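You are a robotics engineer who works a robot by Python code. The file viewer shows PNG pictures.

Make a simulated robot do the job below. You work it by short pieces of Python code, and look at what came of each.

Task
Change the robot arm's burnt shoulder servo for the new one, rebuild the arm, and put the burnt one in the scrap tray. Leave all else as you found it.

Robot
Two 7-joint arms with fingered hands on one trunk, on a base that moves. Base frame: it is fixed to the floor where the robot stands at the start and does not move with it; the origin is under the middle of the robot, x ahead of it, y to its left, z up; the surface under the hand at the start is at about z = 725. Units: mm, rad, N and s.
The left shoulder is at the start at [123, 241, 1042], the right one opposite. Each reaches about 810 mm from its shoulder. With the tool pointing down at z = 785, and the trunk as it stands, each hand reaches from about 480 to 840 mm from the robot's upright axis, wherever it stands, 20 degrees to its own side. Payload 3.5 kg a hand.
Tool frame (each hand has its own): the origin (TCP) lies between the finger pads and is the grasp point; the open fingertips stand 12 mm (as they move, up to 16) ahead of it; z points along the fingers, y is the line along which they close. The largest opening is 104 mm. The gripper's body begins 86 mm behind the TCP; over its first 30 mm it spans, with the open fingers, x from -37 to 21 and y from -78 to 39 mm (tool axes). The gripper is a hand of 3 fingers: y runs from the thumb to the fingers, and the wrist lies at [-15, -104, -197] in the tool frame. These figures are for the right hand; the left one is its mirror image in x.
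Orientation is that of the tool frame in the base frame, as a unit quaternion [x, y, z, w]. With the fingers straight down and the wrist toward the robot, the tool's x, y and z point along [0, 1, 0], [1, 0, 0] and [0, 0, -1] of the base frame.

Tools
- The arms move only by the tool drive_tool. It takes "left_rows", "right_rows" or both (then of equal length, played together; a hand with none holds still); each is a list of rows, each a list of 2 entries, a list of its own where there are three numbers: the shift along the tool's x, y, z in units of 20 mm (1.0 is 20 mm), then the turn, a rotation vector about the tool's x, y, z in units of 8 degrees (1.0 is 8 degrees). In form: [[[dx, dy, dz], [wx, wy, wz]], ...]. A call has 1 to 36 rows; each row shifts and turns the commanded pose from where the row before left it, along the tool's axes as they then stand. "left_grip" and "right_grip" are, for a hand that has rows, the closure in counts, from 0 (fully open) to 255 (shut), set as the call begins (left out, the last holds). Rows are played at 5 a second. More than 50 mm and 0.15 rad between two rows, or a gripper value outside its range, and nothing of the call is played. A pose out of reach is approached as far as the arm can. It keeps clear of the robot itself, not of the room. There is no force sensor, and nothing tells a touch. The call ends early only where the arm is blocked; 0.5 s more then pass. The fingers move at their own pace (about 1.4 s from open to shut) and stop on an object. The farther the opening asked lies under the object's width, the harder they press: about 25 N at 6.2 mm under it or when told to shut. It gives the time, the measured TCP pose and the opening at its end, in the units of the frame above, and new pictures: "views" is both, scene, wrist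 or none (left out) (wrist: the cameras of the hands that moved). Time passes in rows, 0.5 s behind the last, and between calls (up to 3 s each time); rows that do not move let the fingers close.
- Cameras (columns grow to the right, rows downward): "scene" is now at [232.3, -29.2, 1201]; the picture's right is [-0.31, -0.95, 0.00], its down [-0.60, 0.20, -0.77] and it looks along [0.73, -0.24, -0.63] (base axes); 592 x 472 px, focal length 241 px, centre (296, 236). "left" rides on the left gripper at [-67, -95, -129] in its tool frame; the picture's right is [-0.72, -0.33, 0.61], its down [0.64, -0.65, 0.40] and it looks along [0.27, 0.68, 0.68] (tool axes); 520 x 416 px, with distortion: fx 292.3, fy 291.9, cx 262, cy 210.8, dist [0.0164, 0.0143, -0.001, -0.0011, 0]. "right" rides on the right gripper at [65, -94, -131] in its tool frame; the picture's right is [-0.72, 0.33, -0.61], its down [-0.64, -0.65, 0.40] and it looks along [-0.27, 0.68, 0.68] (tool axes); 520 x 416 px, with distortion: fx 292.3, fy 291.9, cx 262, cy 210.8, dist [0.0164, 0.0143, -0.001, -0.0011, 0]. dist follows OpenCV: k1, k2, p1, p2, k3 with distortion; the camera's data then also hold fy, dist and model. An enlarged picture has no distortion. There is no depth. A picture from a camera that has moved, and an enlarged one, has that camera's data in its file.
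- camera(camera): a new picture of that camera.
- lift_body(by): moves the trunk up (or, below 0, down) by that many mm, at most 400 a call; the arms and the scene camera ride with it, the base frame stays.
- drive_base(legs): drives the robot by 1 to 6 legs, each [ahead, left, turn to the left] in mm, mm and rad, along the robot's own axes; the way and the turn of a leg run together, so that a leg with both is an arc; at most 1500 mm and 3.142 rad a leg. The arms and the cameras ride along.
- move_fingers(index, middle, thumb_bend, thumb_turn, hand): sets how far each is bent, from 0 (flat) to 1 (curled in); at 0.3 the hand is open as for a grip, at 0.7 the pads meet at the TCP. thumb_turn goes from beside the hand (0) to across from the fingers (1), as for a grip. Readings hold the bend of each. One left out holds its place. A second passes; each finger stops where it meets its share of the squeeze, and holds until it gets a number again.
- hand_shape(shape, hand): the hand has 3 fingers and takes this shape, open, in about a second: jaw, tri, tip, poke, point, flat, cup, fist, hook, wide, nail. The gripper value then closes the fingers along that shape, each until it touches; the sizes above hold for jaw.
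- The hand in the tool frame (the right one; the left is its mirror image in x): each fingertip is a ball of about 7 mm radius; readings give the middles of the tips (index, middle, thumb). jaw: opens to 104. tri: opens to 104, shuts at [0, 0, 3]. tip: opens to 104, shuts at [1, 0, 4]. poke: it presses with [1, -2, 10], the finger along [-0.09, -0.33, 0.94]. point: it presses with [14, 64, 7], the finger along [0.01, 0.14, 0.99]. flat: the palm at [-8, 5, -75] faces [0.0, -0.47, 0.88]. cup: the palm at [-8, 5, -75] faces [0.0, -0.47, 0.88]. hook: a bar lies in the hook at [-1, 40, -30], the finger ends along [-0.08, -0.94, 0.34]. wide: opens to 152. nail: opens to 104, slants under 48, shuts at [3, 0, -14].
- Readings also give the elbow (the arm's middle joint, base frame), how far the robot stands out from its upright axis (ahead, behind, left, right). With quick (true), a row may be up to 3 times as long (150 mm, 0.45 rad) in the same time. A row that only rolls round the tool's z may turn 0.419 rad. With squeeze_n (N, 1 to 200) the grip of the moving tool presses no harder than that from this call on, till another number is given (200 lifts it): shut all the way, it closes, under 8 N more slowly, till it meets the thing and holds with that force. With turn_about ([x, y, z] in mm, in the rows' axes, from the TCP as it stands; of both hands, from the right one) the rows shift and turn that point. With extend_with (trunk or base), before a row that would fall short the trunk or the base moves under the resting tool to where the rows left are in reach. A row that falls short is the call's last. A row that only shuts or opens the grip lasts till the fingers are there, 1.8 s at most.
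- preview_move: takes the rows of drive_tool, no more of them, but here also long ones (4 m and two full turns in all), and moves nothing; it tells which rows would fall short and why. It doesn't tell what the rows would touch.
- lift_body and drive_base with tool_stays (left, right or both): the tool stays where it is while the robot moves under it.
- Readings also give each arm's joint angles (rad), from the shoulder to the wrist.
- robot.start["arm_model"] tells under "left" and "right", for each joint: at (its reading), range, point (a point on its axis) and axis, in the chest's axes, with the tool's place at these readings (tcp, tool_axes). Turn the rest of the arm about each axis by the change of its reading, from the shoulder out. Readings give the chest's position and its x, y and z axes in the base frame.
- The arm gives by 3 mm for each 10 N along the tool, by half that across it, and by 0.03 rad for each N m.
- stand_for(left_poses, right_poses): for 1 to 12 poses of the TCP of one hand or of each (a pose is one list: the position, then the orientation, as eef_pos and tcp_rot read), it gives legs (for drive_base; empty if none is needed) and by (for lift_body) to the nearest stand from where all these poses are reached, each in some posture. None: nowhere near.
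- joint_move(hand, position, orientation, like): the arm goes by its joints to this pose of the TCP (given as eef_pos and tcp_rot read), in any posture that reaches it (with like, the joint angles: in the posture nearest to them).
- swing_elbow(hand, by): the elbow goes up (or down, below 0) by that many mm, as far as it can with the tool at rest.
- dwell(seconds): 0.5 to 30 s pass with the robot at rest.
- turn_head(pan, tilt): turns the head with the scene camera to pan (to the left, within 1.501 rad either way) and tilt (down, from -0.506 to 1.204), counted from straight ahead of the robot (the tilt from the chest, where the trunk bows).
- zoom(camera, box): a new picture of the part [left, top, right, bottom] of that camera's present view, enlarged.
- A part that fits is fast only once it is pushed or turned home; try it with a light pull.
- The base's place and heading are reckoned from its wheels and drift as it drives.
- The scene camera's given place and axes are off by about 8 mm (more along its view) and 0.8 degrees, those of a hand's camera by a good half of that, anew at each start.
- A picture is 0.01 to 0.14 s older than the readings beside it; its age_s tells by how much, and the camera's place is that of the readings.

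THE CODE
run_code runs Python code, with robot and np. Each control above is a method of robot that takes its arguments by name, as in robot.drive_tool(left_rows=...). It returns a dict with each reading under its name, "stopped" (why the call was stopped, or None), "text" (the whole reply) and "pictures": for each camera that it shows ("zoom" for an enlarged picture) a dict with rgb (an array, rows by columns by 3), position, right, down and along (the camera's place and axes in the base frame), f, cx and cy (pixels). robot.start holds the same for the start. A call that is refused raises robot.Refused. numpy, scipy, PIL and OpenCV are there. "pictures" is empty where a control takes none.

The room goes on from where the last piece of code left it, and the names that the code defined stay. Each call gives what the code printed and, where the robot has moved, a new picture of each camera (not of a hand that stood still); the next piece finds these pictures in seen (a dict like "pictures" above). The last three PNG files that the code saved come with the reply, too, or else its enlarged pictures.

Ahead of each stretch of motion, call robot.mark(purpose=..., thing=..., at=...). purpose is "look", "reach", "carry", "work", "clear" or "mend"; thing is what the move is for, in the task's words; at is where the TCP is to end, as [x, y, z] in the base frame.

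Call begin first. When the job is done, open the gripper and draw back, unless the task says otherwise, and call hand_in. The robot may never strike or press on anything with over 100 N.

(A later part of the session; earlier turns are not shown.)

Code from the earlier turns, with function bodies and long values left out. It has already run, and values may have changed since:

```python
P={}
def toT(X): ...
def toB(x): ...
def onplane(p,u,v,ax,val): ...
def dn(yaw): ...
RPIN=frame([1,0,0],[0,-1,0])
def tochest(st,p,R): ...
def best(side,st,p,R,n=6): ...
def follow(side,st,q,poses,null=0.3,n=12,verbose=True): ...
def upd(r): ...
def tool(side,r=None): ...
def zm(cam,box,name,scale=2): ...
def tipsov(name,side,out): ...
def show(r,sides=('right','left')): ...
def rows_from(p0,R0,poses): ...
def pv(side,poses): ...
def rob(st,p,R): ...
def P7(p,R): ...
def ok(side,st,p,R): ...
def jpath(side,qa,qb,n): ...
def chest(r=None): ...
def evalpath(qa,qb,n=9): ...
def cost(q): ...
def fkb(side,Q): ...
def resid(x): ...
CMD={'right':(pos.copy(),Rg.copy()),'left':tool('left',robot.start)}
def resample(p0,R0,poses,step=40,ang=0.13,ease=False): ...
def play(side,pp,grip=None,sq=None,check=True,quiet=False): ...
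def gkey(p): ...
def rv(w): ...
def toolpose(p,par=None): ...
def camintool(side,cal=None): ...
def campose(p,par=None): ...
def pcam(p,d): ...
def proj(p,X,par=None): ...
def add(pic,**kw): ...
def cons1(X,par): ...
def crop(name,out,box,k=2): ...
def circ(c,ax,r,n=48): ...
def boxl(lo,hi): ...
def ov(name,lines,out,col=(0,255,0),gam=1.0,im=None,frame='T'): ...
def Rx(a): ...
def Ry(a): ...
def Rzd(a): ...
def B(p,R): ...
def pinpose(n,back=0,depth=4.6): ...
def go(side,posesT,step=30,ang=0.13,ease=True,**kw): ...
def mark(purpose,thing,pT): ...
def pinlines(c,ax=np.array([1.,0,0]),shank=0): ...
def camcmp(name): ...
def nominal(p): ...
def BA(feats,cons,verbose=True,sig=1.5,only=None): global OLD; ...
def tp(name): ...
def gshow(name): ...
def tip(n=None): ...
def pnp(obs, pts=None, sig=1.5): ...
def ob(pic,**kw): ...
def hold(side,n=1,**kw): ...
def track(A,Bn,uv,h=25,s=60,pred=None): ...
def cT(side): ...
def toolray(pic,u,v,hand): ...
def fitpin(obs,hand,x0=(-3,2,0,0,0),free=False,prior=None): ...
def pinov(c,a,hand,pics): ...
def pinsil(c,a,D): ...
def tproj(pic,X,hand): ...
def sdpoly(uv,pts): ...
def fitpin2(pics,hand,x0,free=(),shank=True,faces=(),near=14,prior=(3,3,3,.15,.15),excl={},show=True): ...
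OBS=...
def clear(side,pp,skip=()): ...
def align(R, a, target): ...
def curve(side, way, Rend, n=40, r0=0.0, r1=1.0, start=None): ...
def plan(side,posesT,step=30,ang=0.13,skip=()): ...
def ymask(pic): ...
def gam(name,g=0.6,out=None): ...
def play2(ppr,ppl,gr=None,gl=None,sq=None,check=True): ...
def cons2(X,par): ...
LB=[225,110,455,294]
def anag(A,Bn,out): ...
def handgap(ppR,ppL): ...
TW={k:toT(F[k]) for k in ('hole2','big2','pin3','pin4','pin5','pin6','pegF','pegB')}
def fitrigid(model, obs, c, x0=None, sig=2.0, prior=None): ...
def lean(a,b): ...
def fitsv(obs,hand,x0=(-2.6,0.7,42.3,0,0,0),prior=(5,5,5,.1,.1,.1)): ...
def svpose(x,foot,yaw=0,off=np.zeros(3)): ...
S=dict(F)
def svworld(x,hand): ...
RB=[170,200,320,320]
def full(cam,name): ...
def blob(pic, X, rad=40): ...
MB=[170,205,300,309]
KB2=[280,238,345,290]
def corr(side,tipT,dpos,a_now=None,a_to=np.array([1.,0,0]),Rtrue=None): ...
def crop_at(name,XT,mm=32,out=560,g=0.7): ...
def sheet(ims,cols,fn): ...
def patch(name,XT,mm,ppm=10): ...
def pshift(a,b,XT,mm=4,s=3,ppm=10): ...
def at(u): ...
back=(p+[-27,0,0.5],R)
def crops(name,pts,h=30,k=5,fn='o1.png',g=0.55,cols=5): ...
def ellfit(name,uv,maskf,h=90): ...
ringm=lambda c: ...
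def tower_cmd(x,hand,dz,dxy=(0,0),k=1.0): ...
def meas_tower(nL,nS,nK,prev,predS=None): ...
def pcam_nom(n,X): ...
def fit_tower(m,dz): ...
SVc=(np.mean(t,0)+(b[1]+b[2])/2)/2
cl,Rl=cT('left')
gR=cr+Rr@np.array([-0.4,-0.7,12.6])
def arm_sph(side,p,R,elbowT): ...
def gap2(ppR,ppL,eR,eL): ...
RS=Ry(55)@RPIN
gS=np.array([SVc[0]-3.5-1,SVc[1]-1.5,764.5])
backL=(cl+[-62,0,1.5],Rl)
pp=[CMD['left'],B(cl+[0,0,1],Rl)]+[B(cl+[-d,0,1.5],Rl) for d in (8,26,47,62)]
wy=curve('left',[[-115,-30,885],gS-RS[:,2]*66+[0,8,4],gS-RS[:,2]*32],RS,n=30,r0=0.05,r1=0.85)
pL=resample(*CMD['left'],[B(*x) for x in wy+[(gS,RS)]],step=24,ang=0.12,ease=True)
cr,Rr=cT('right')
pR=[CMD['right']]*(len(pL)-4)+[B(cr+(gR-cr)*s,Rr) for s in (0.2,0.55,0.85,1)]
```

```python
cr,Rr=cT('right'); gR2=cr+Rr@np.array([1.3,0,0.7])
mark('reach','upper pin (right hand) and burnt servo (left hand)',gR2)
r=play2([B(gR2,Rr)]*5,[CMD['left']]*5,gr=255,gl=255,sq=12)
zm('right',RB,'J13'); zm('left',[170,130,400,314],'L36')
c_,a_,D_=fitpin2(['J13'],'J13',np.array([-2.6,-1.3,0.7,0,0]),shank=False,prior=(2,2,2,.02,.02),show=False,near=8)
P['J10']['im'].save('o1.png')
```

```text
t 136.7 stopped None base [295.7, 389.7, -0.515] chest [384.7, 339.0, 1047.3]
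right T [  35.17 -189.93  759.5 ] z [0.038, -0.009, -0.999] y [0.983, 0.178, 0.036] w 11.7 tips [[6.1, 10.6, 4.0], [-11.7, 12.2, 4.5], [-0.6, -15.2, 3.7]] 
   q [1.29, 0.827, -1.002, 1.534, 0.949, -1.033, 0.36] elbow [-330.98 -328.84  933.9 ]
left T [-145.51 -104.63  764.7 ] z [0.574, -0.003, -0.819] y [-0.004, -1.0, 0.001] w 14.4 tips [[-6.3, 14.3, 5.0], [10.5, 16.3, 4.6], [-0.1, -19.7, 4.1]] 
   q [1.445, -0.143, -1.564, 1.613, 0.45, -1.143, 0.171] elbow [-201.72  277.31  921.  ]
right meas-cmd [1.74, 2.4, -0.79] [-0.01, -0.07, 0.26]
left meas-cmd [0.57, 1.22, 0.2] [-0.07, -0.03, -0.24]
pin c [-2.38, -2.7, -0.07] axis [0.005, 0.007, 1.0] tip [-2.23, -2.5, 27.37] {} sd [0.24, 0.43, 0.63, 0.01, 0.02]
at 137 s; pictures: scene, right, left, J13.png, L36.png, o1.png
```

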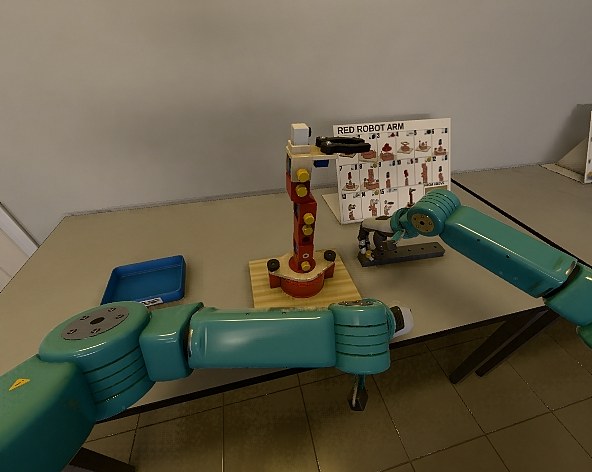

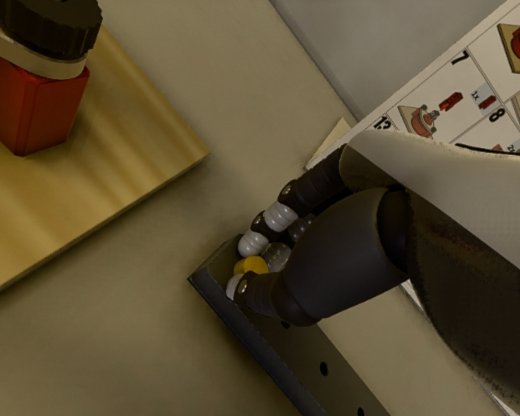

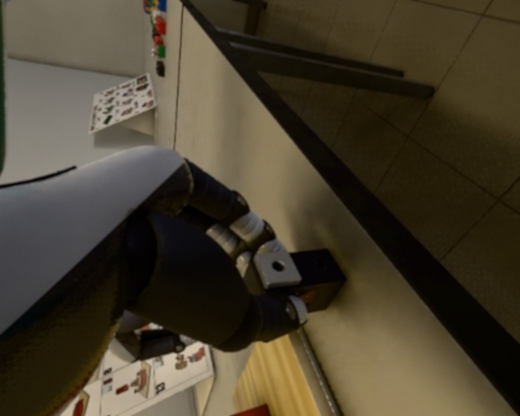

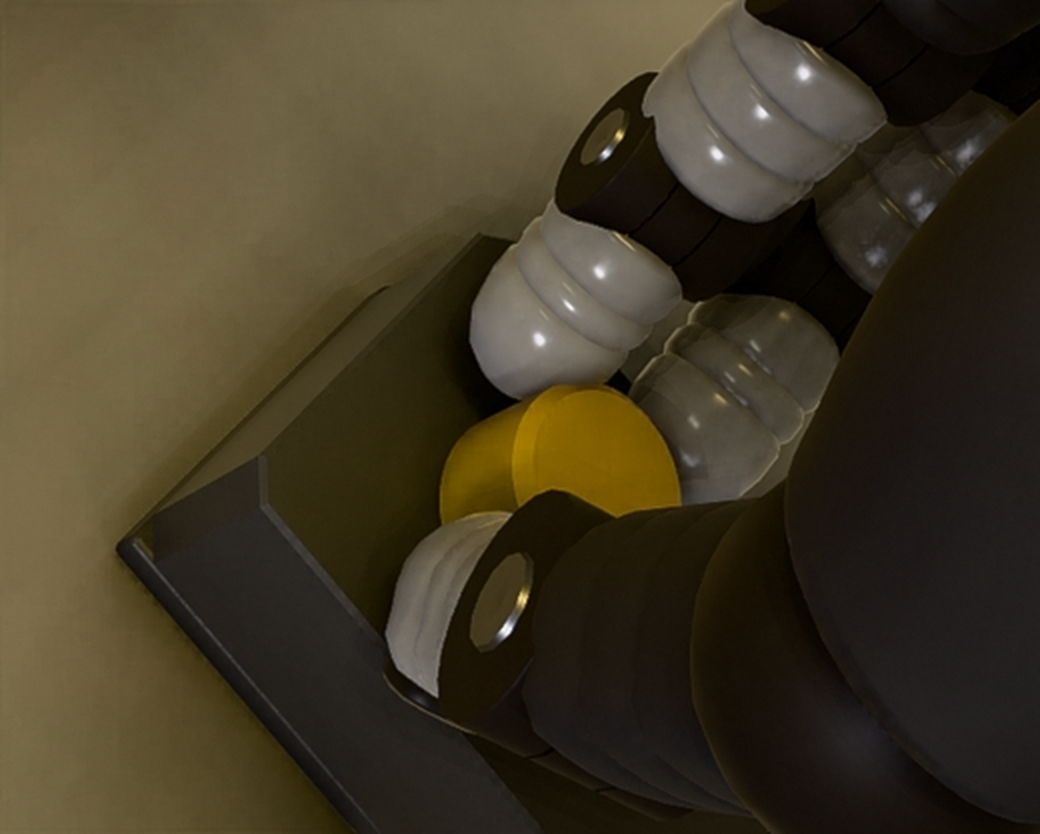

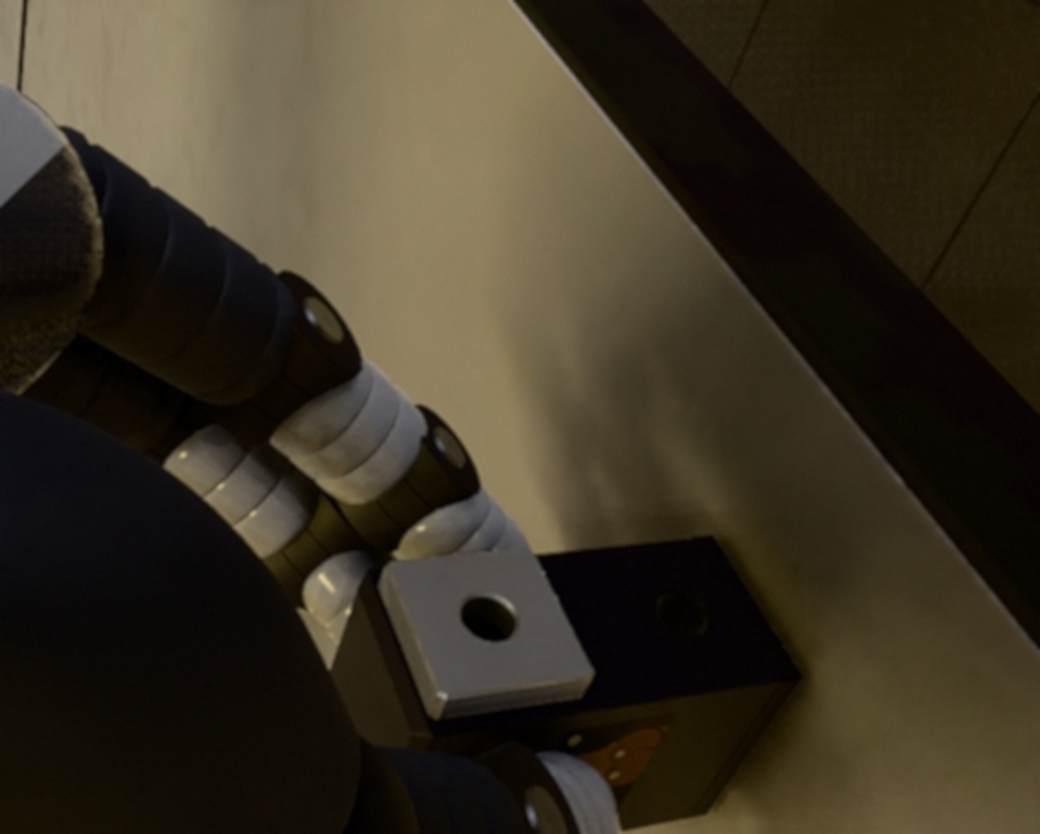

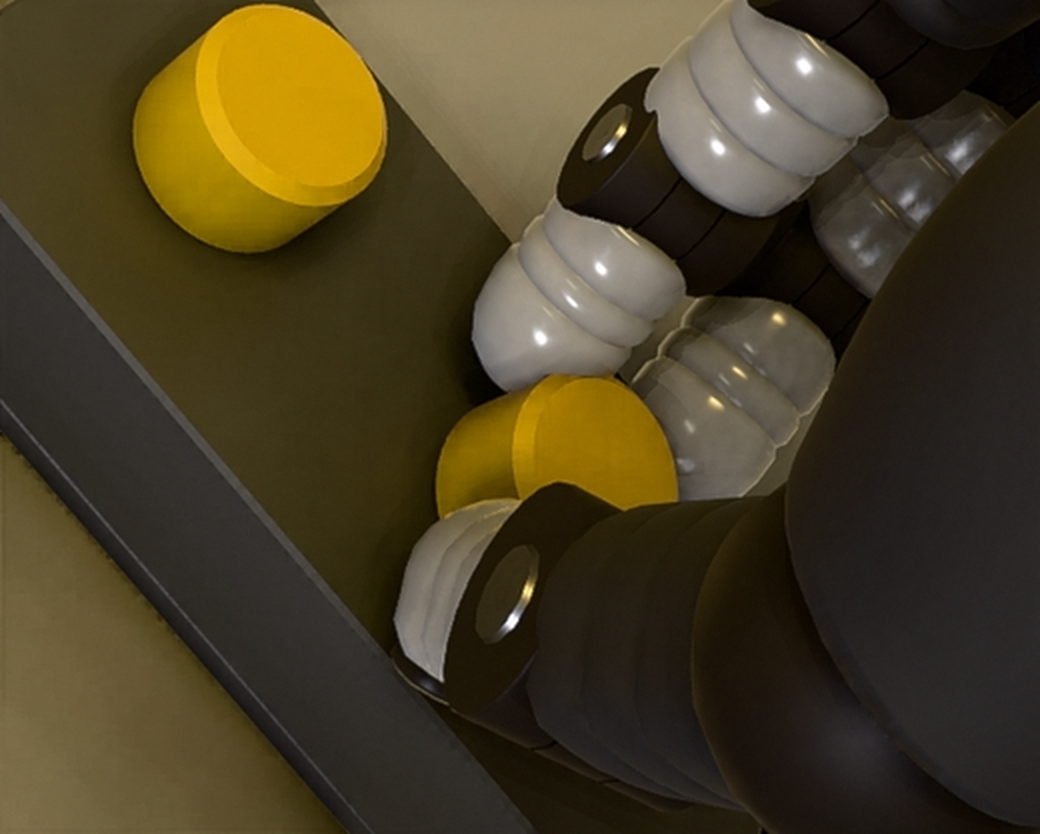

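```python
pnp(ob('K43',knobL=(149,461),knobR=(891,341),boardBR=(955,261))+ob('K44',knobR=(910,290),boardBR=(996,178)),pts=S)
e=ellfit('K44',(471,324),ringm); print(e, onplane('K44',*e[0],0,-23.2),onplane('K44',*e[0],2,843.3))
print('pin1 face',onplane('K44',486,547,2,814.5))
print('tray bottom FR',onplane('K45',985,622,2,726.5),'bottom front',onplane('K45',600,720,2,726.5),'BR',onplane('K45',1014,280,2,726.5))
for z in (752,755,758): print(z,[onplane('K45',*uv,2,z).round(0).tolist() for uv in ((235,297),(975,158),(950,540),(80,722),(600,614))])
RI2=back[1]; tipT=np.array([-1.8,-2.5,27.6]); off=np.array([1.0,1.3,-0.8])
H2=onplane('K44',*e[0],2,843.3)
preR=H2+[-11,0,0]-RI2@tipT-off; print('preR',preR)
cr,Rr=cT('right'); upR=(cr-Rr[:,2]*22,Rr)
wyR=curve('right',[[15,-182,820],[-45,-150,852],[-82,-60,852],preR+[-12,-6,2],preR],RI2,n=50,r0=0.06,r1=0.85,start=upR)
cl,Rl=cT('left'); WAIT=np.array([-55,300,835.])
wyL=curve('left',[[-146,-60,822],[-135,110,845],WAIT],RS,n=40,start=(cl+[0,0,22],Rl))
pL=resample(*CMD['left'],[B(*x) for x in [(cl+[0,0,22],Rl)]+wyL],step=36,ang=0.12,ease=True)
pR=[B(cr-Rr[:,2]*d,Rr) for d in (3,9,16,22)]+resample(*B(*upR),[B(*x) for x in wyR],step=26,ang=0.125,ease=True)
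print(len(pL),len(pR)); clear('left',pL[1:],skip=('servo',)); clear('right',pR[3:],skip=('servo',))
gap2(pR,pL,[-370,-250,880],[-250,450,950])
n=max(len(pR),len(pL)); a=pR+[pR[-1]]*(n-len(pR)); b=pL+[pL[-1]]*(n-len(pL))
print(robot.preview_move(right_rows=rows_from(*CMD['right'],a),left_rows=rows_from(*CMD['left'],b))['text'])
for i in range(n): print(i,toT(a[i][0]).round(0),toT(b[i][0]).round(0), 'pin tip',toT(a[i][0]+a[i][1]@tipT).round(0))
```

```text
pnp res [0.8, 1.2, 1.6, 2.5, 0.0]
K43 tool [-375.74, 108.79, 1198.08] z [0.73, -0.177, -0.66] y [-0.641, 0.155, -0.752] corr [-0.1, 0.22, -0.02] [-0.04, -0.02, 0.02]
(array([470.7, 324.2]), array([ 83.9, 121.9]), 69) [-23.2   -1.01 843.5 ] [-23.    -1.07 843.3 ]
pin1 face [-31.58  -1.7  814.5 ]
tray bottom FR [ 19.08 277.34 726.5 ] bottom front [ 11.38 352.54 726.5 ] BR [123.   281.92 726.5 ]
752 [[131.0, 446.0, 752.0], [141.0, 286.0, 752.0], [22.0, 278.0, 752.0], [13.0, 438.0, 752.0], [18.0, 345.0, 752.0]]
755 [[127.0, 443.0, 755.0], [138.0, 285.0, 755.0], [19.0, 276.0, 755.0], [11.0, 436.0, 755.0], [15.0, 343.0, 755.0]]
758 [[124.0, 441.0, 758.0], [134.0, 284.0, 758.0], [16.0, 275.0, 758.0], [8.0, 434.0, 758.0], [13.0, 342.0, 758.0]]
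preR [-62.59  -3.79 847.  ]
15 25
clear {'board': (56, 0, 0), 'table': (49, 0, 0)}
clear {'tower': (4, 21, 0), 'base': (17, 21, 0), 'rack': (12, 0, 0), 'table': (33, 0, 0)}
gap [63, 59, 60, 73, 92, 114, 136, 161, 186, 212, 237, 263, 289, 303, 303, 290, 275, 259, 243, 226, 208, 189, 165, 148, 141]
every row is in reach
left fingertips at the last pose, as now bent (base frame): [[856.0, 292.0, 827.0], [869.0, 285.0, 837.0], [875.0, 322.0, 832.0]]
right fingertips at the last pose, as now bent (base frame): [[733.0, 22.0, 853.0], [730.0, 18.0, 837.0], [742.0, 45.0, 843.0]]
0 [  33. -192.  763.] [-146. -106.  777.] pin tip [  32. -195.  736.]
1 [  33. -192.  769.] [-146.  -95.  797.] pin tip [  32. -195.  742.]
2 [  33. -192.  776.] [-146.  -68.  819.] pin tip [  32. -195.  749.]
3 [  33. -192.  782.] [-146.  -34.  829.] pin tip [  31. -195.  755.]
4 [  30. -191.  791.] [-144.    1.  835.] pin tip [  29. -193.  763.]
5 [  25. -188.  803.] [-142.   35.  840.] pin tip [  25. -190.  776.]
6 [  19. -184.  814.] [-139.   70.  844.] pin tip [  21. -184.  787.]
7 [  12. -181.  823.] [-136.  105.  845.] pin tip [  16. -179.  795.]
8 [   3. -176.  831.] [-130.  140.  845.] pin tip [   8. -173.  804.]
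9 [  -9. -171.  838.] [-120.  174.  845.] pin tip [  -1. -166.  812.]
10 [ -21. -166.  844.] [-107.  207.  844.] pin tip [ -11. -160.  819.]
11 [ -32. -160.  849.] [-91. 238. 842.] pin tip [ -20. -153.  825.]
12 [ -42. -153.  852.] [-74. 269. 839.] pin tip [ -28. -145.  829.]
13 [ -49. -145.  852.] [-62. 290. 837.] pin tip [ -33. -137.  831.]
14 [ -56. -135.  852.] [-55. 300. 835.] pin tip [ -38. -127.  833.]
15 [ -63. -124.  852.] [-55. 300. 835.] pin tip [ -43. -115.  835.]
16 [ -69. -111.  852.] [-55. 300. 835.] pin tip [ -47. -103.  837.]
17 [-75. -98. 852.] [-55. 300. 835.] pin tip [-51. -91. 839.]
18 [-79. -84. 852.] [-55. 300. 835.] pin tip [-54. -78. 841.]
19 [-81. -71. 852.] [-55. 300. 835.] pin tip [-55. -66. 844.]
20 [-82. -58. 852.] [-55. 300. 835.] pin tip [-55. -54. 846.]
21 [-81. -44. 852.] [-55. 300. 835.] pin tip [-54. -42. 848.]
22 [-78. -22. 850.] [-55. 300. 835.] pin tip [-51. -21. 847.]
23 [-71.  -7. 848.] [-55. 300. 835.] pin tip [-43.  -6. 845.]
24 [-63.  -4. 847.] [-55. 300. 835.] pin tip [-35.  -2. 844.]
at 137 s; pictures: scene
```

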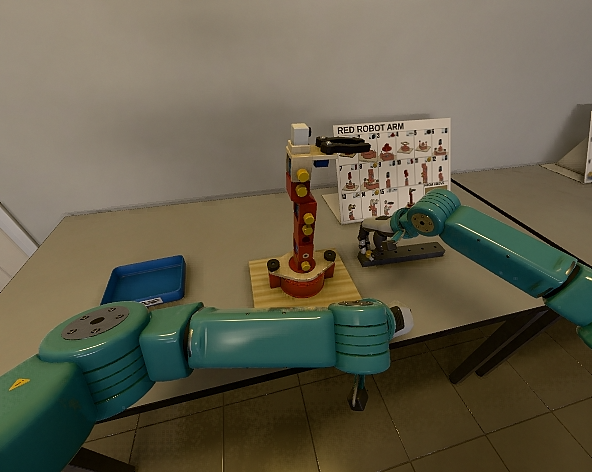

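```python
OBS.pop('servo',None)
mark('carry','upper pin (to the shoulder joint; the burnt servo is carried aside)',preR)
r=play2(pR,pL)
zm('right',MB,'M16'); zm('scene',KB2,'K46'); zm('right',[120,140,340,316],'M17')
```

```text
t 142.3 stopped None base [295.7, 389.7, -0.515] chest [385.4, 341.3, 1047.3]
right T [-58.57  -1.65 846.2 ] z [0.999, -0.025, -0.03] y [-0.019, -0.985, 0.172] w 11.0 tips [[6.1, 8.9, 3.0], [-12.5, 11.2, 2.9], [0.9, -12.3, 1.4]] 
   q [0.468, 0.026, -0.901, 1.843, -1.466, -1.496, 2.632] elbow [-437.92  -98.55  746.8 ]
left T [-55.14 299.98 834.4 ] z [0.574, -0.003, -0.819] y [-0.005, -1.0, 0.001] w 18.9 tips [[-5.1, 16.0, 3.4], [11.1, 16.7, 3.9], [0.4, -18.0, 3.1]] 
   q [1.562, 1.227, -1.368, 2.211, 1.279, -0.719, -0.649] elbow [-315.45  634.49 1008.3 ]
right meas-cmd [4.02, 2.14, -0.8] [0.13, 0.28, 0.09]
left meas-cmd [-0.14, -0.02, -0.6] [-0.06, -0.06, -0.26]
at 142 s; pictures: scene, right, left, M16.png, K46.png, M17.png
```

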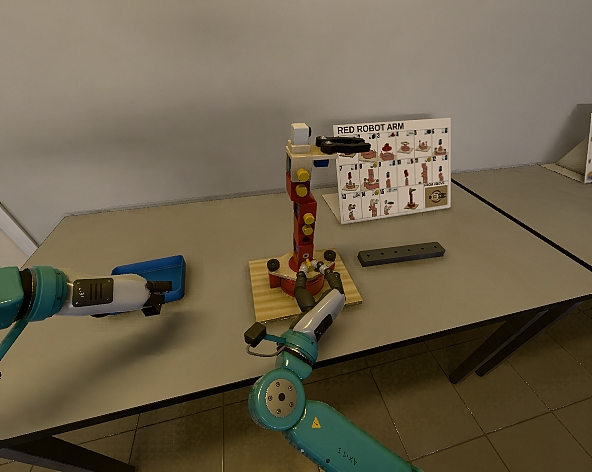

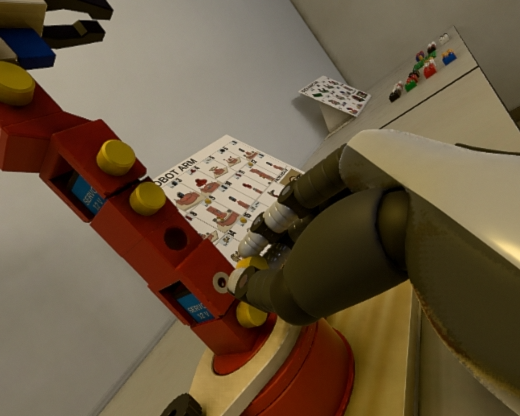

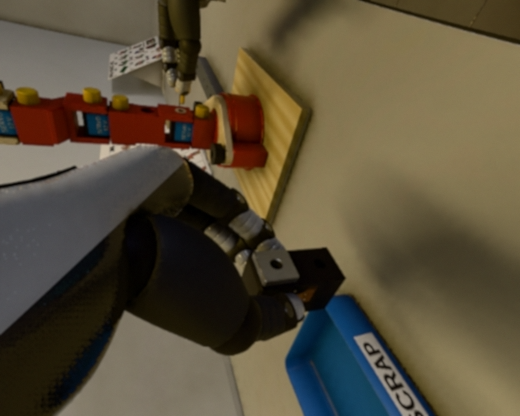

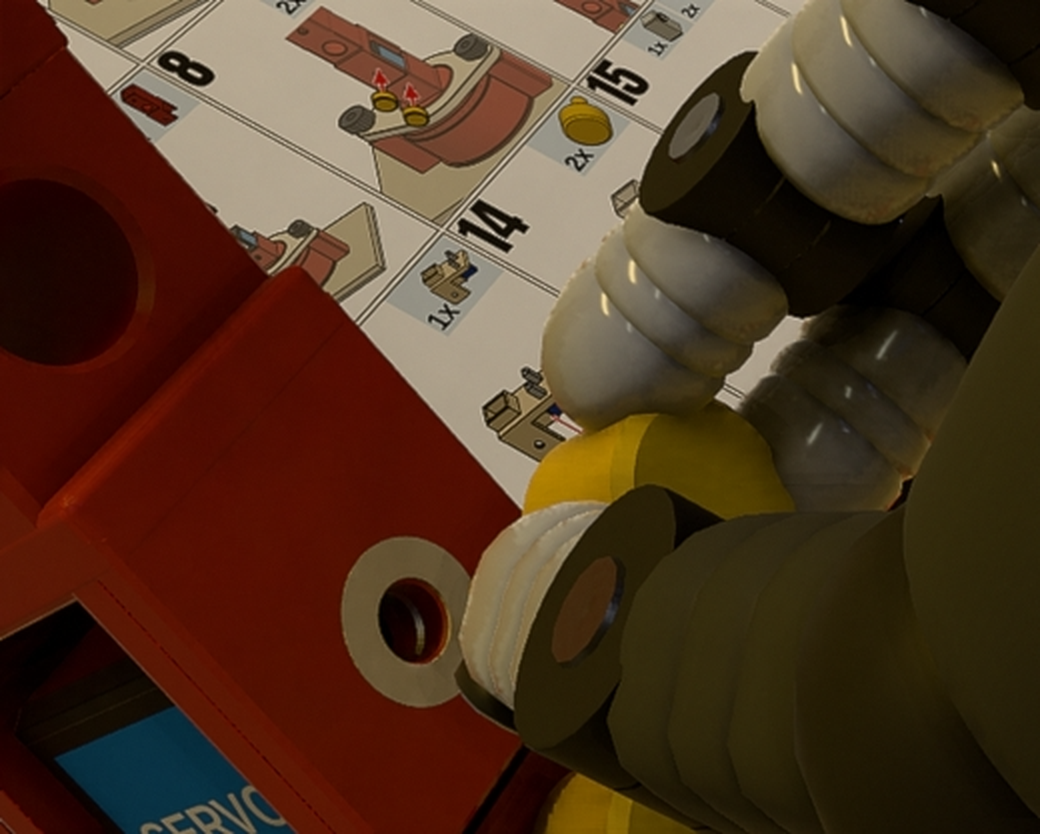

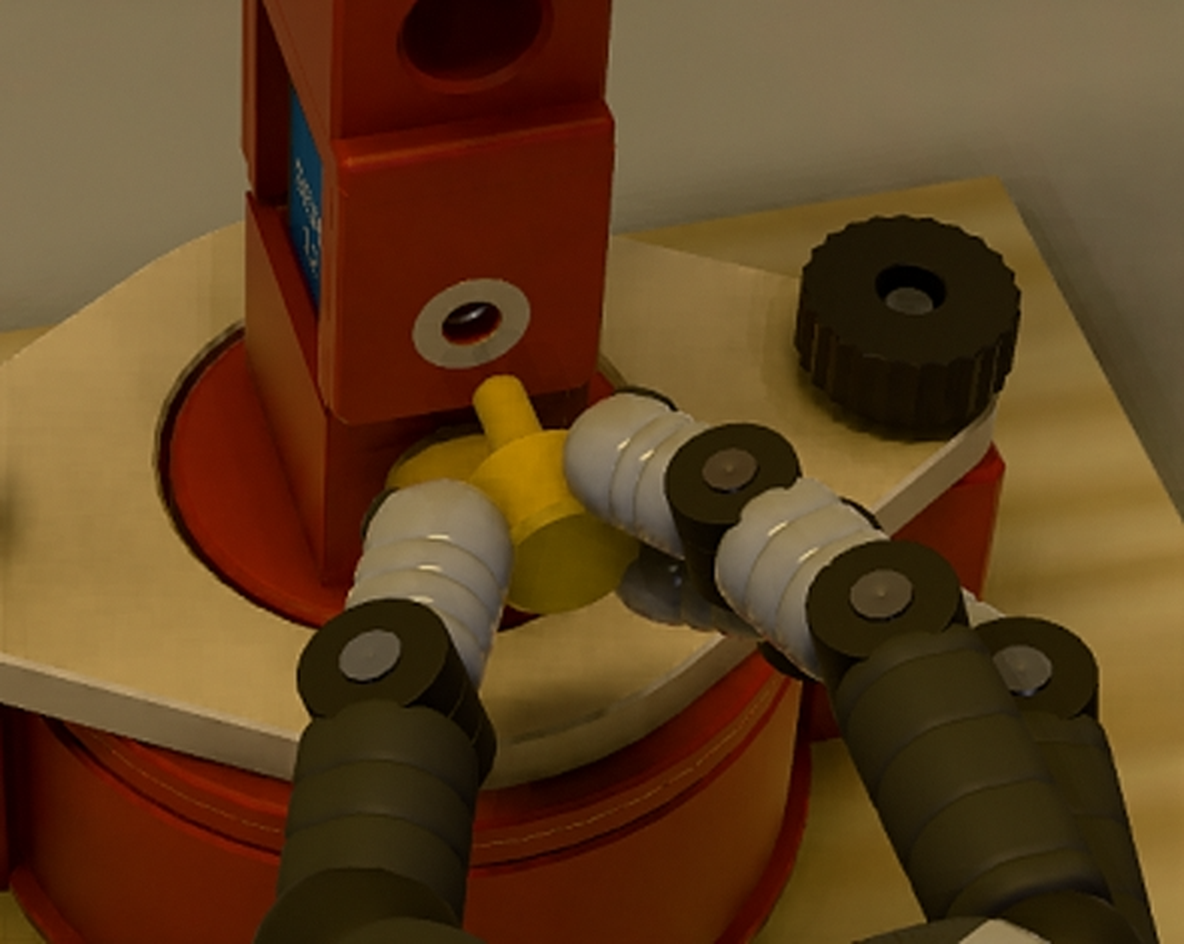

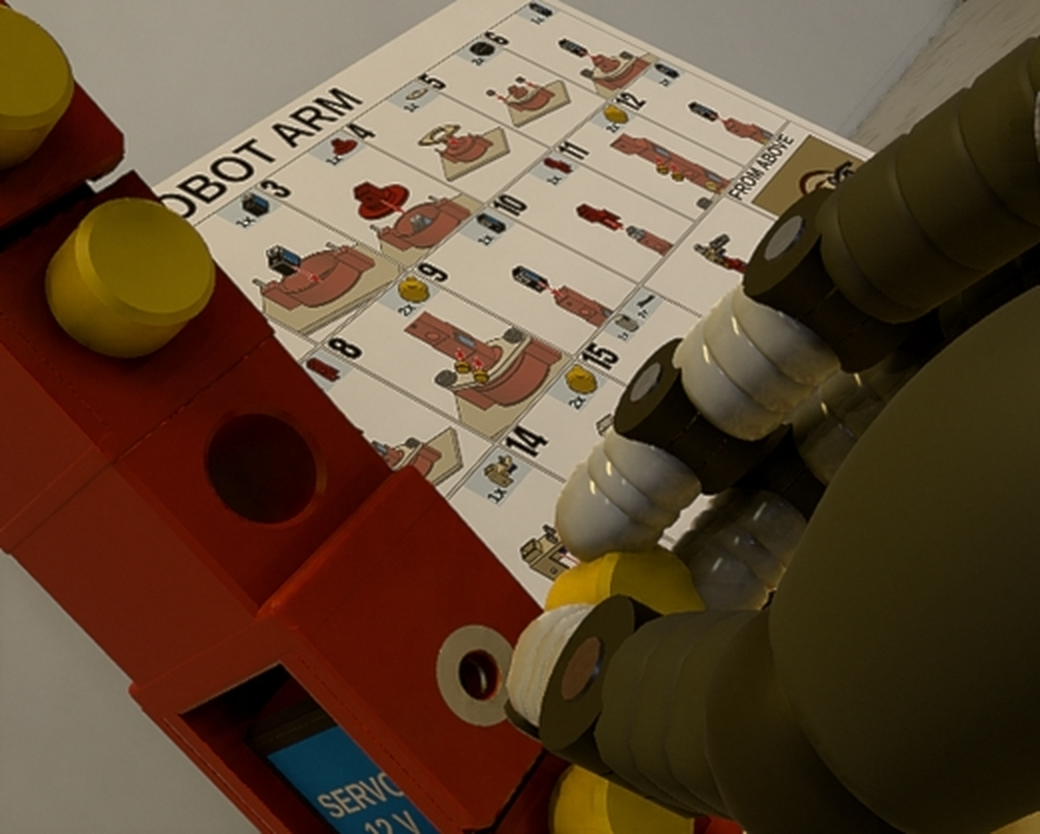

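```python
LS_=[150,78,215,130]
zm('left',LS_,'L37'); gam('L37',0.7)
zm('left',[90,40,330,232],'L38')
```

```text
at 142 s; pictures: L37.png, L38.png
```

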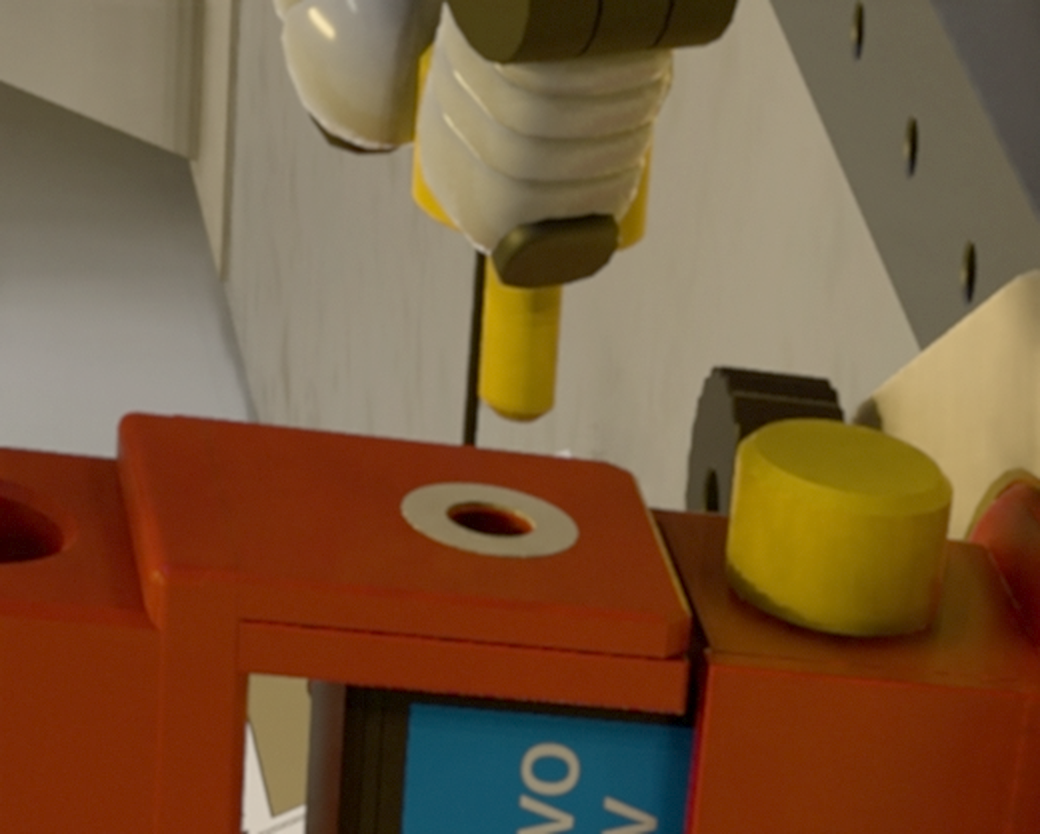

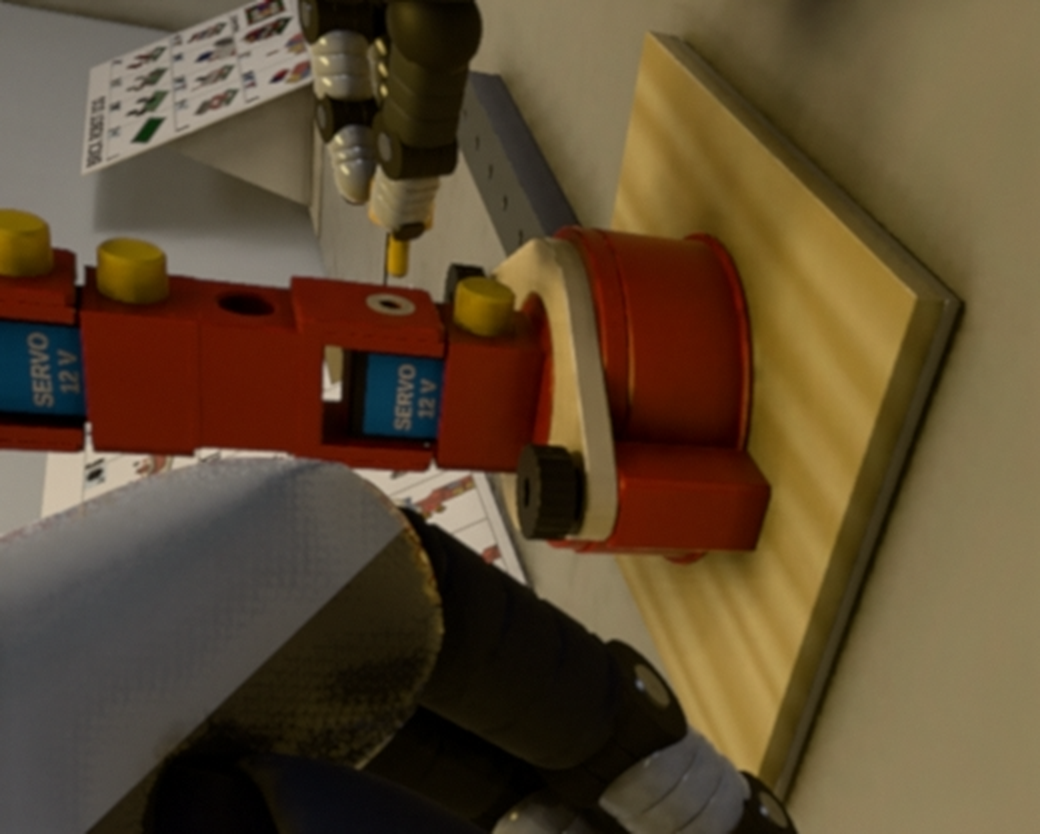

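```python
S2=dict(S); S2['hole2']=toB([-23.1,-1.04,843.4]); S2['big2']=toB([-18.1,-0.9,884.4]); S2['pin1']=toB([-31.3,-1.6,814.4])
for k in ('hole2b','hole2c'): S2[k]=S2['hole2']
def ringpts(name,uv,h=100):
    e=ellfit(name,uv,ringm,h); return tuple(e[0])
rK=ringpts('K46',(471,324)); rL=ringpts('L37',(490,519),110); print(rK,rL)
pnp(ob('K46',knobR=(911,288),boardBR=(997,176),hole2=rK,hole2b=rK,hole2c=rK),pts=S2,sig=1)
pnp(ob('L37',hole2=rL,hole2b=rL,hole2c=rL,pin1=(843,458),knobR=(712,490))+ob('L38',boardFL=(917,298),boardFR=(648,33),knobL=(533,495),big2=(245,303)),pts=S2,sig=2)
pnp(ob('M16',hole2=(412.5,621.5),hole2b=(412.5,621.5),big2=(56,269))+ob('M17',pin3=(150,253)),pts=dict(S2,pin3=toB(TW['pin3']+[0,-0.5,0])),sig=1.5)
ex={'K46':[(370,420,482,500)],'L37':[(700,400,970,660)],'M16':[(520,760,720,834),(540,80,640,160)]}
cP,aP,DP=fitpin2(['M16','K46','L37'],'M16',np.array([-2.5,-2,0,0,0]),excl=ex,near=16)
t,Rt=tp('M16'); tip=t+Rt@(cP+aP*27.44); ax=Rt@aP
print('tip-hole',tip-toT(S2['hole2']),'axis',ax.round(3).tolist(),'true-cmd',t-cT('right')[0])
```

```text
(np.float64(471.1), np.float64(322.8)) (np.float64(488.7), np.float64(519.6))
pnp res [2.2, 0.4, 0.2, 0.2, 0.2]
K46 tool [-375.23, 108.51, 1197.55] z [0.73, -0.177, -0.66] y [-0.641, 0.156, -0.751] corr [0.27, -0.01, -0.15] [0.01, -0.01, -0.0]
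pnp res [0.7, 0.7, 0.7, 4.4, 26.3, 2.1, 3.0, 6.0, 4.0]
L37 tool [-54.87, 300.66, 833.53] z [0.574, 0.001, -0.819] y [-0.002, -1.0, -0.002] corr [0.23, -0.13, -0.39] [0.06, 0.04, 0.14]
pnp res [1.5, 1.5, 9.7, 4.5]
M16 tool [-59.91, -2.5, 845.55] z [0.999, -0.025, -0.03] y [-0.02, -0.984, 0.175] corr [-0.27, -0.88, -0.23] [-0.09, 0.08, -0.0]
pin c [-3.3, -1.27, -0.0] axis [0.033, -0.036, 0.999] tip [-2.39, -2.26, 27.41] {} sd [0.05, 0.11, 0.05, 0.0, 0.01]
tip-hole [-9.47 -0.33 -1.42] axis [1.0, 0.016, -0.004] true-cmd [ 2.67  1.3  -1.45]
at 142 s; pictures: o1.png
```

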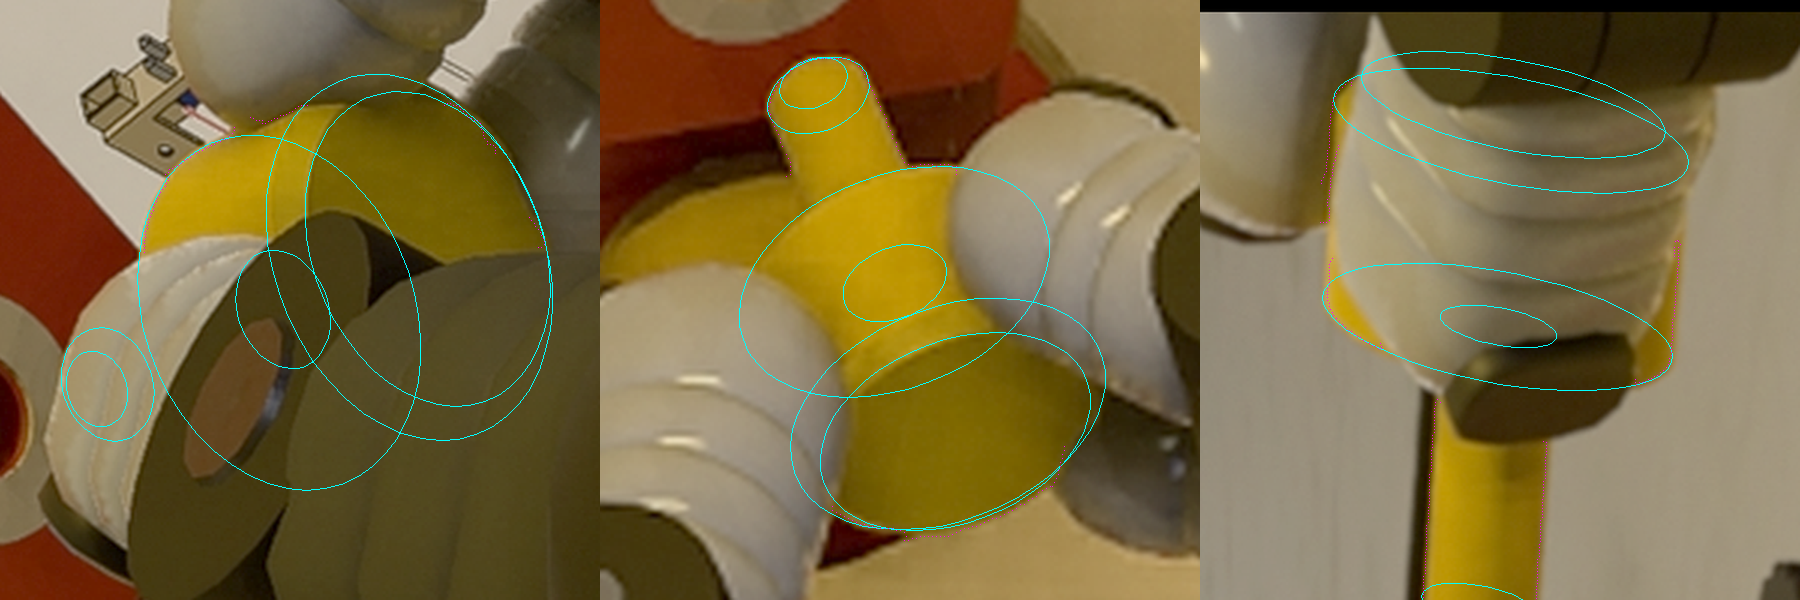

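```python
c,Rc=cT('right'); d=np.array([7.0,0.3,1.5])
mark('carry','upper pin (into the shoulder joint)',c+d+[18.5,0,0])
play('right',[B(c+d*[0.45,0.7,0.7],Rc),B(c+d,Rc)])
def meas_pin(nM,nK,nL,x0,exK=(370,420,482,500)):
    zm('right',MB,nM); zm('scene',KB2,nK); zm('left',LS_,nL)
    dk,q=track('K46',nK,(911,288),40,10); dr,q2=track('K46',nK,(450,300),26,12); print('scene knob',dk,q,'ring',dr,q2)
    r=tuple(np.array(rK)+dr)
    pnp(ob(nK,knobR=tuple(np.array([911,288])+dk),boardBR=tuple(np.array([997,176])+dk),hole2=r,hole2b=r,hole2c=r),pts=S2,sig=1)
    dl,q=track('L37',nL,(150,580),40,25); dp,q2=track('L37',nL,(850,470),70,25); print('left corner',dl,q,'pin1',dp,q2)
    r=tuple(np.array(rL)+(dl+dp)/2)
    pnp(ob(nL,hole2=r,hole2b=r,hole2c=r,pin1=tuple(np.array([843,458])+dp)),pts=S2,sig=2)
    return dk,dr,dl,dp
meas_pin('M18','K47','L39',None)
print(track('M16','M18',(628,450),25,15))
```

```text
t 143.2 stopped None base [295.7, 389.7, -0.515] chest [385.4, 341.3, 1047.3]
right T [-53.1   -2.57 847.1 ] z [0.999, -0.025, -0.03] y [-0.019, -0.985, 0.172] w 8.9 tips [[4.8, 8.8, 3.7], [-12.5, 11.2, 2.9], [1.5, -13.7, 3.4]] 
   q [0.482, 0.019, -0.89, 1.829, -1.456, -1.487, 2.63] elbow [-429.56  -97.6   747.5 ]
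   rows 2 meas-cmd (T axes) [2.49, 0.93, -1.4] deg [0.13, 0.28, 0.09]
scene knob [-0. -0.] 0.99 ring [-0.2 -0.1] 0.99
pnp res [2.3, 0.3, 0.2, 0.2, 0.2]
K47 tool [-375.25, 108.47, 1197.52] z [0.73, -0.177, -0.66] y [-0.641, 0.155, -0.751] corr [0.26, -0.06, -0.18] [0.01, -0.01, 0.0]
left corner [-1.8 -1.4] 0.99 pin1 [-1.6 -1.2] 1.0
pnp res [0.6, 0.6, 0.6, 3.7]
L39 tool [-54.66, 301.3, 833.77] z [0.574, 0.001, -0.819] y [-0.003, -1.0, -0.003] corr [0.41, 0.43, -0.08] [0.01, -0.01, 0.02]
(array([-6.9,  5.4]), 0.98)
at 143 s; pictures: scene, right, M18.png, K47.png, L39.png
```

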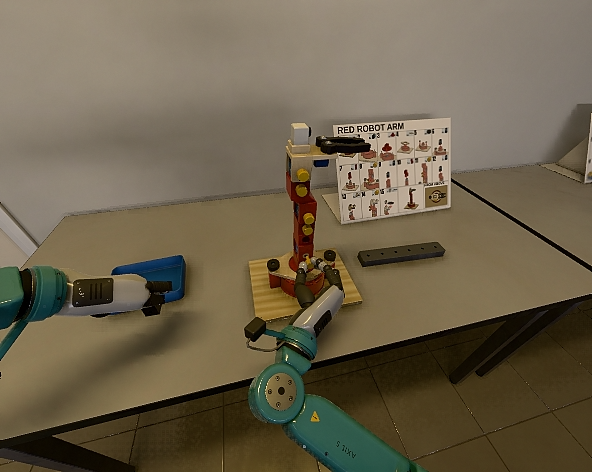

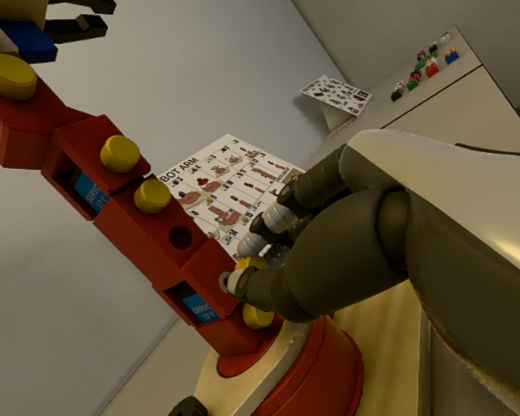

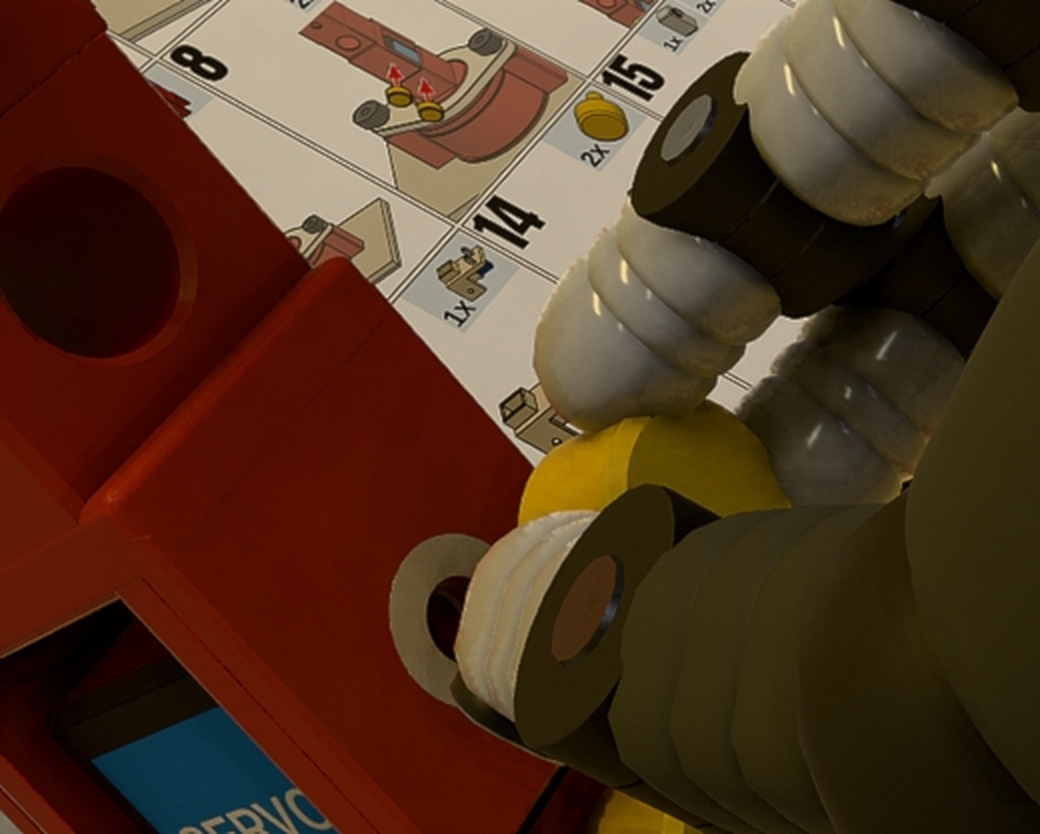

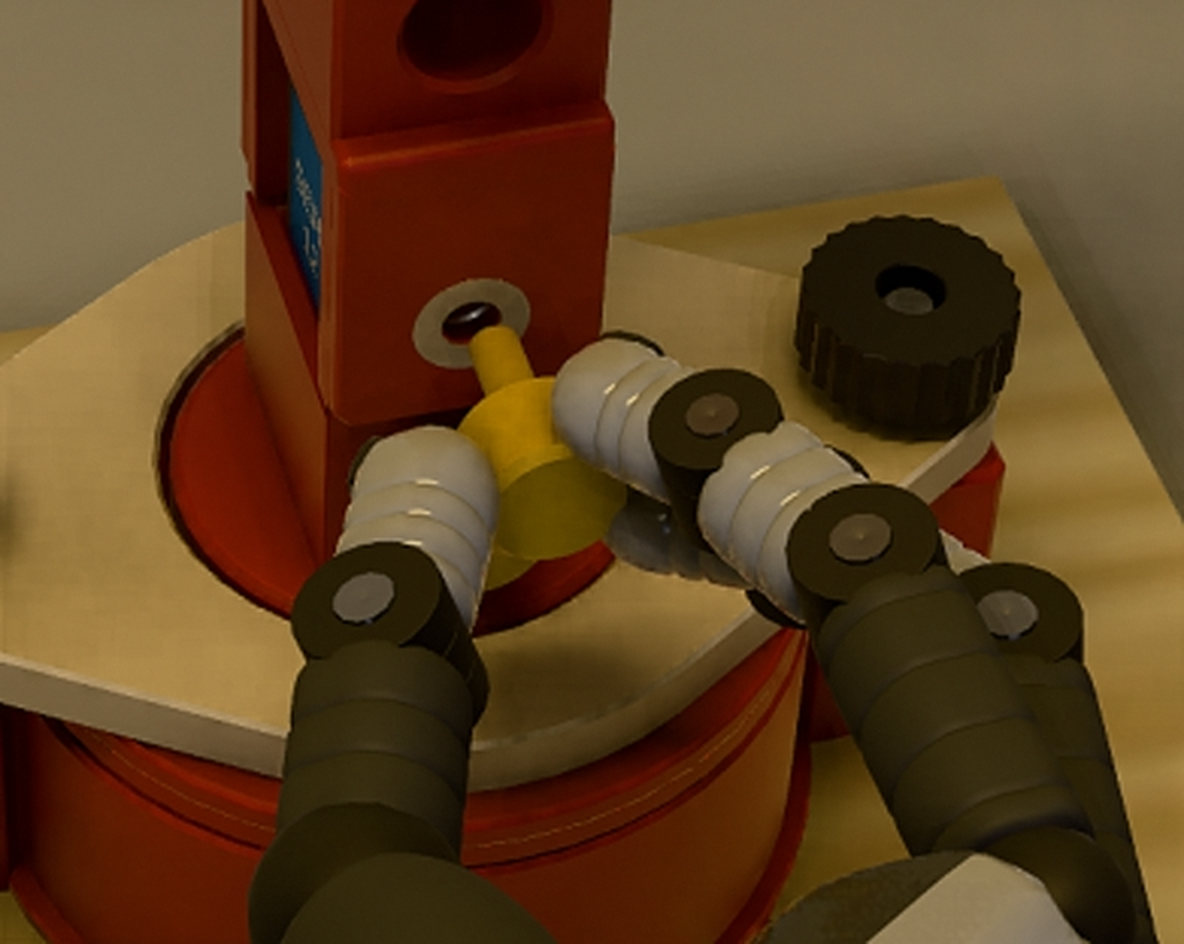

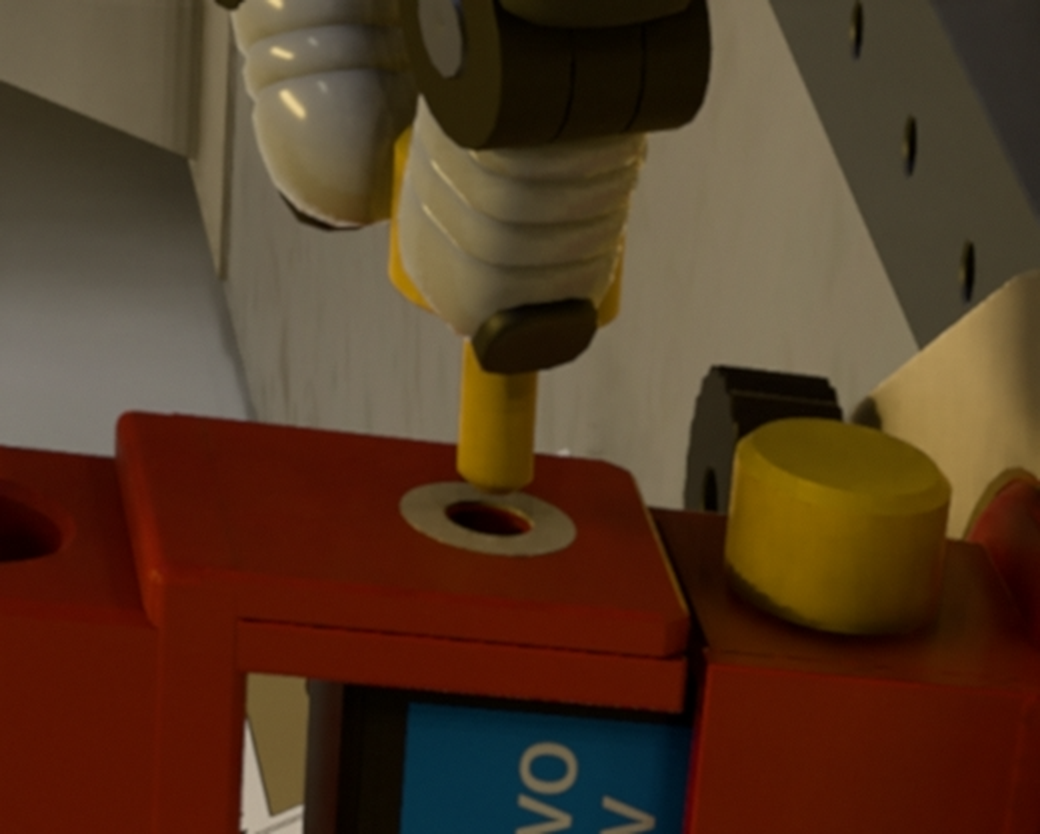

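```python
db,q=track('M16','M18',(75,500),45,60); dr,q2=track('M16','M18',(372,610),30,70); print(db,q,dr,q2)
r=tuple(np.array([412.5,621.5])+dr)
pnp(ob('M18',hole2=r,hole2b=r,big2=(95,260)),pts=S2,sig=1.5)
ex={'K47':[(370,500,540,620)],'L39':[(700,400,970,660)],'M18':[(520,760,720,834),(540,80,640,160)]}
for pics in (['K47','L39'],['M18','K47','L39']):
    cP2,aP2,_=fitpin2(pics,'M18',np.r_[cP,aP[:2]],excl=ex,near=14)
    t,Rt=tp('M18'); tip=t+Rt@(cP2+aP2*27.44); ax=Rt@aP2
    print('tip-hole',tip-toT(S2['hole2']),'axis',ax.round(3).tolist(),'true-cmd',t-cT('right')[0])
```

```text
[42.7 -4.4] 0.98 [48.1 -1.9] 0.99
pnp res [1.1, 1.1, 7.5]
M18 tool [-54.21, -2.85, 846.92] z [0.999, -0.025, -0.031] y [-0.019, -0.985, 0.173] corr [-0.99, -0.3, -0.15] [-0.05, 0.03, 0.0]
pin c [-3.51, -0.67, 1.29] axis [0.02, -0.026, 0.999] tip [-2.96, -1.39, 28.72] {} sd [0.06, 0.14, 0.06, 0.0, 0.01]
tip-hole [-2.5  -1.66 -0.54] axis [1.0, 0.005, -0.016] true-cmd [ 1.37  0.64 -1.58]
pin c [-3.55, -0.83, 1.27] axis [0.021, -0.02, 1.0] tip [-2.96, -1.38, 28.71] {} sd [0.05, 0.1, 0.06, 0.0, 0.01]
tip-hole [-2.51 -1.67 -0.53] axis [1.0, -0.001, -0.014] true-cmd [ 1.37  0.64 -1.58]
at 143 s; pictures: o1.png
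```

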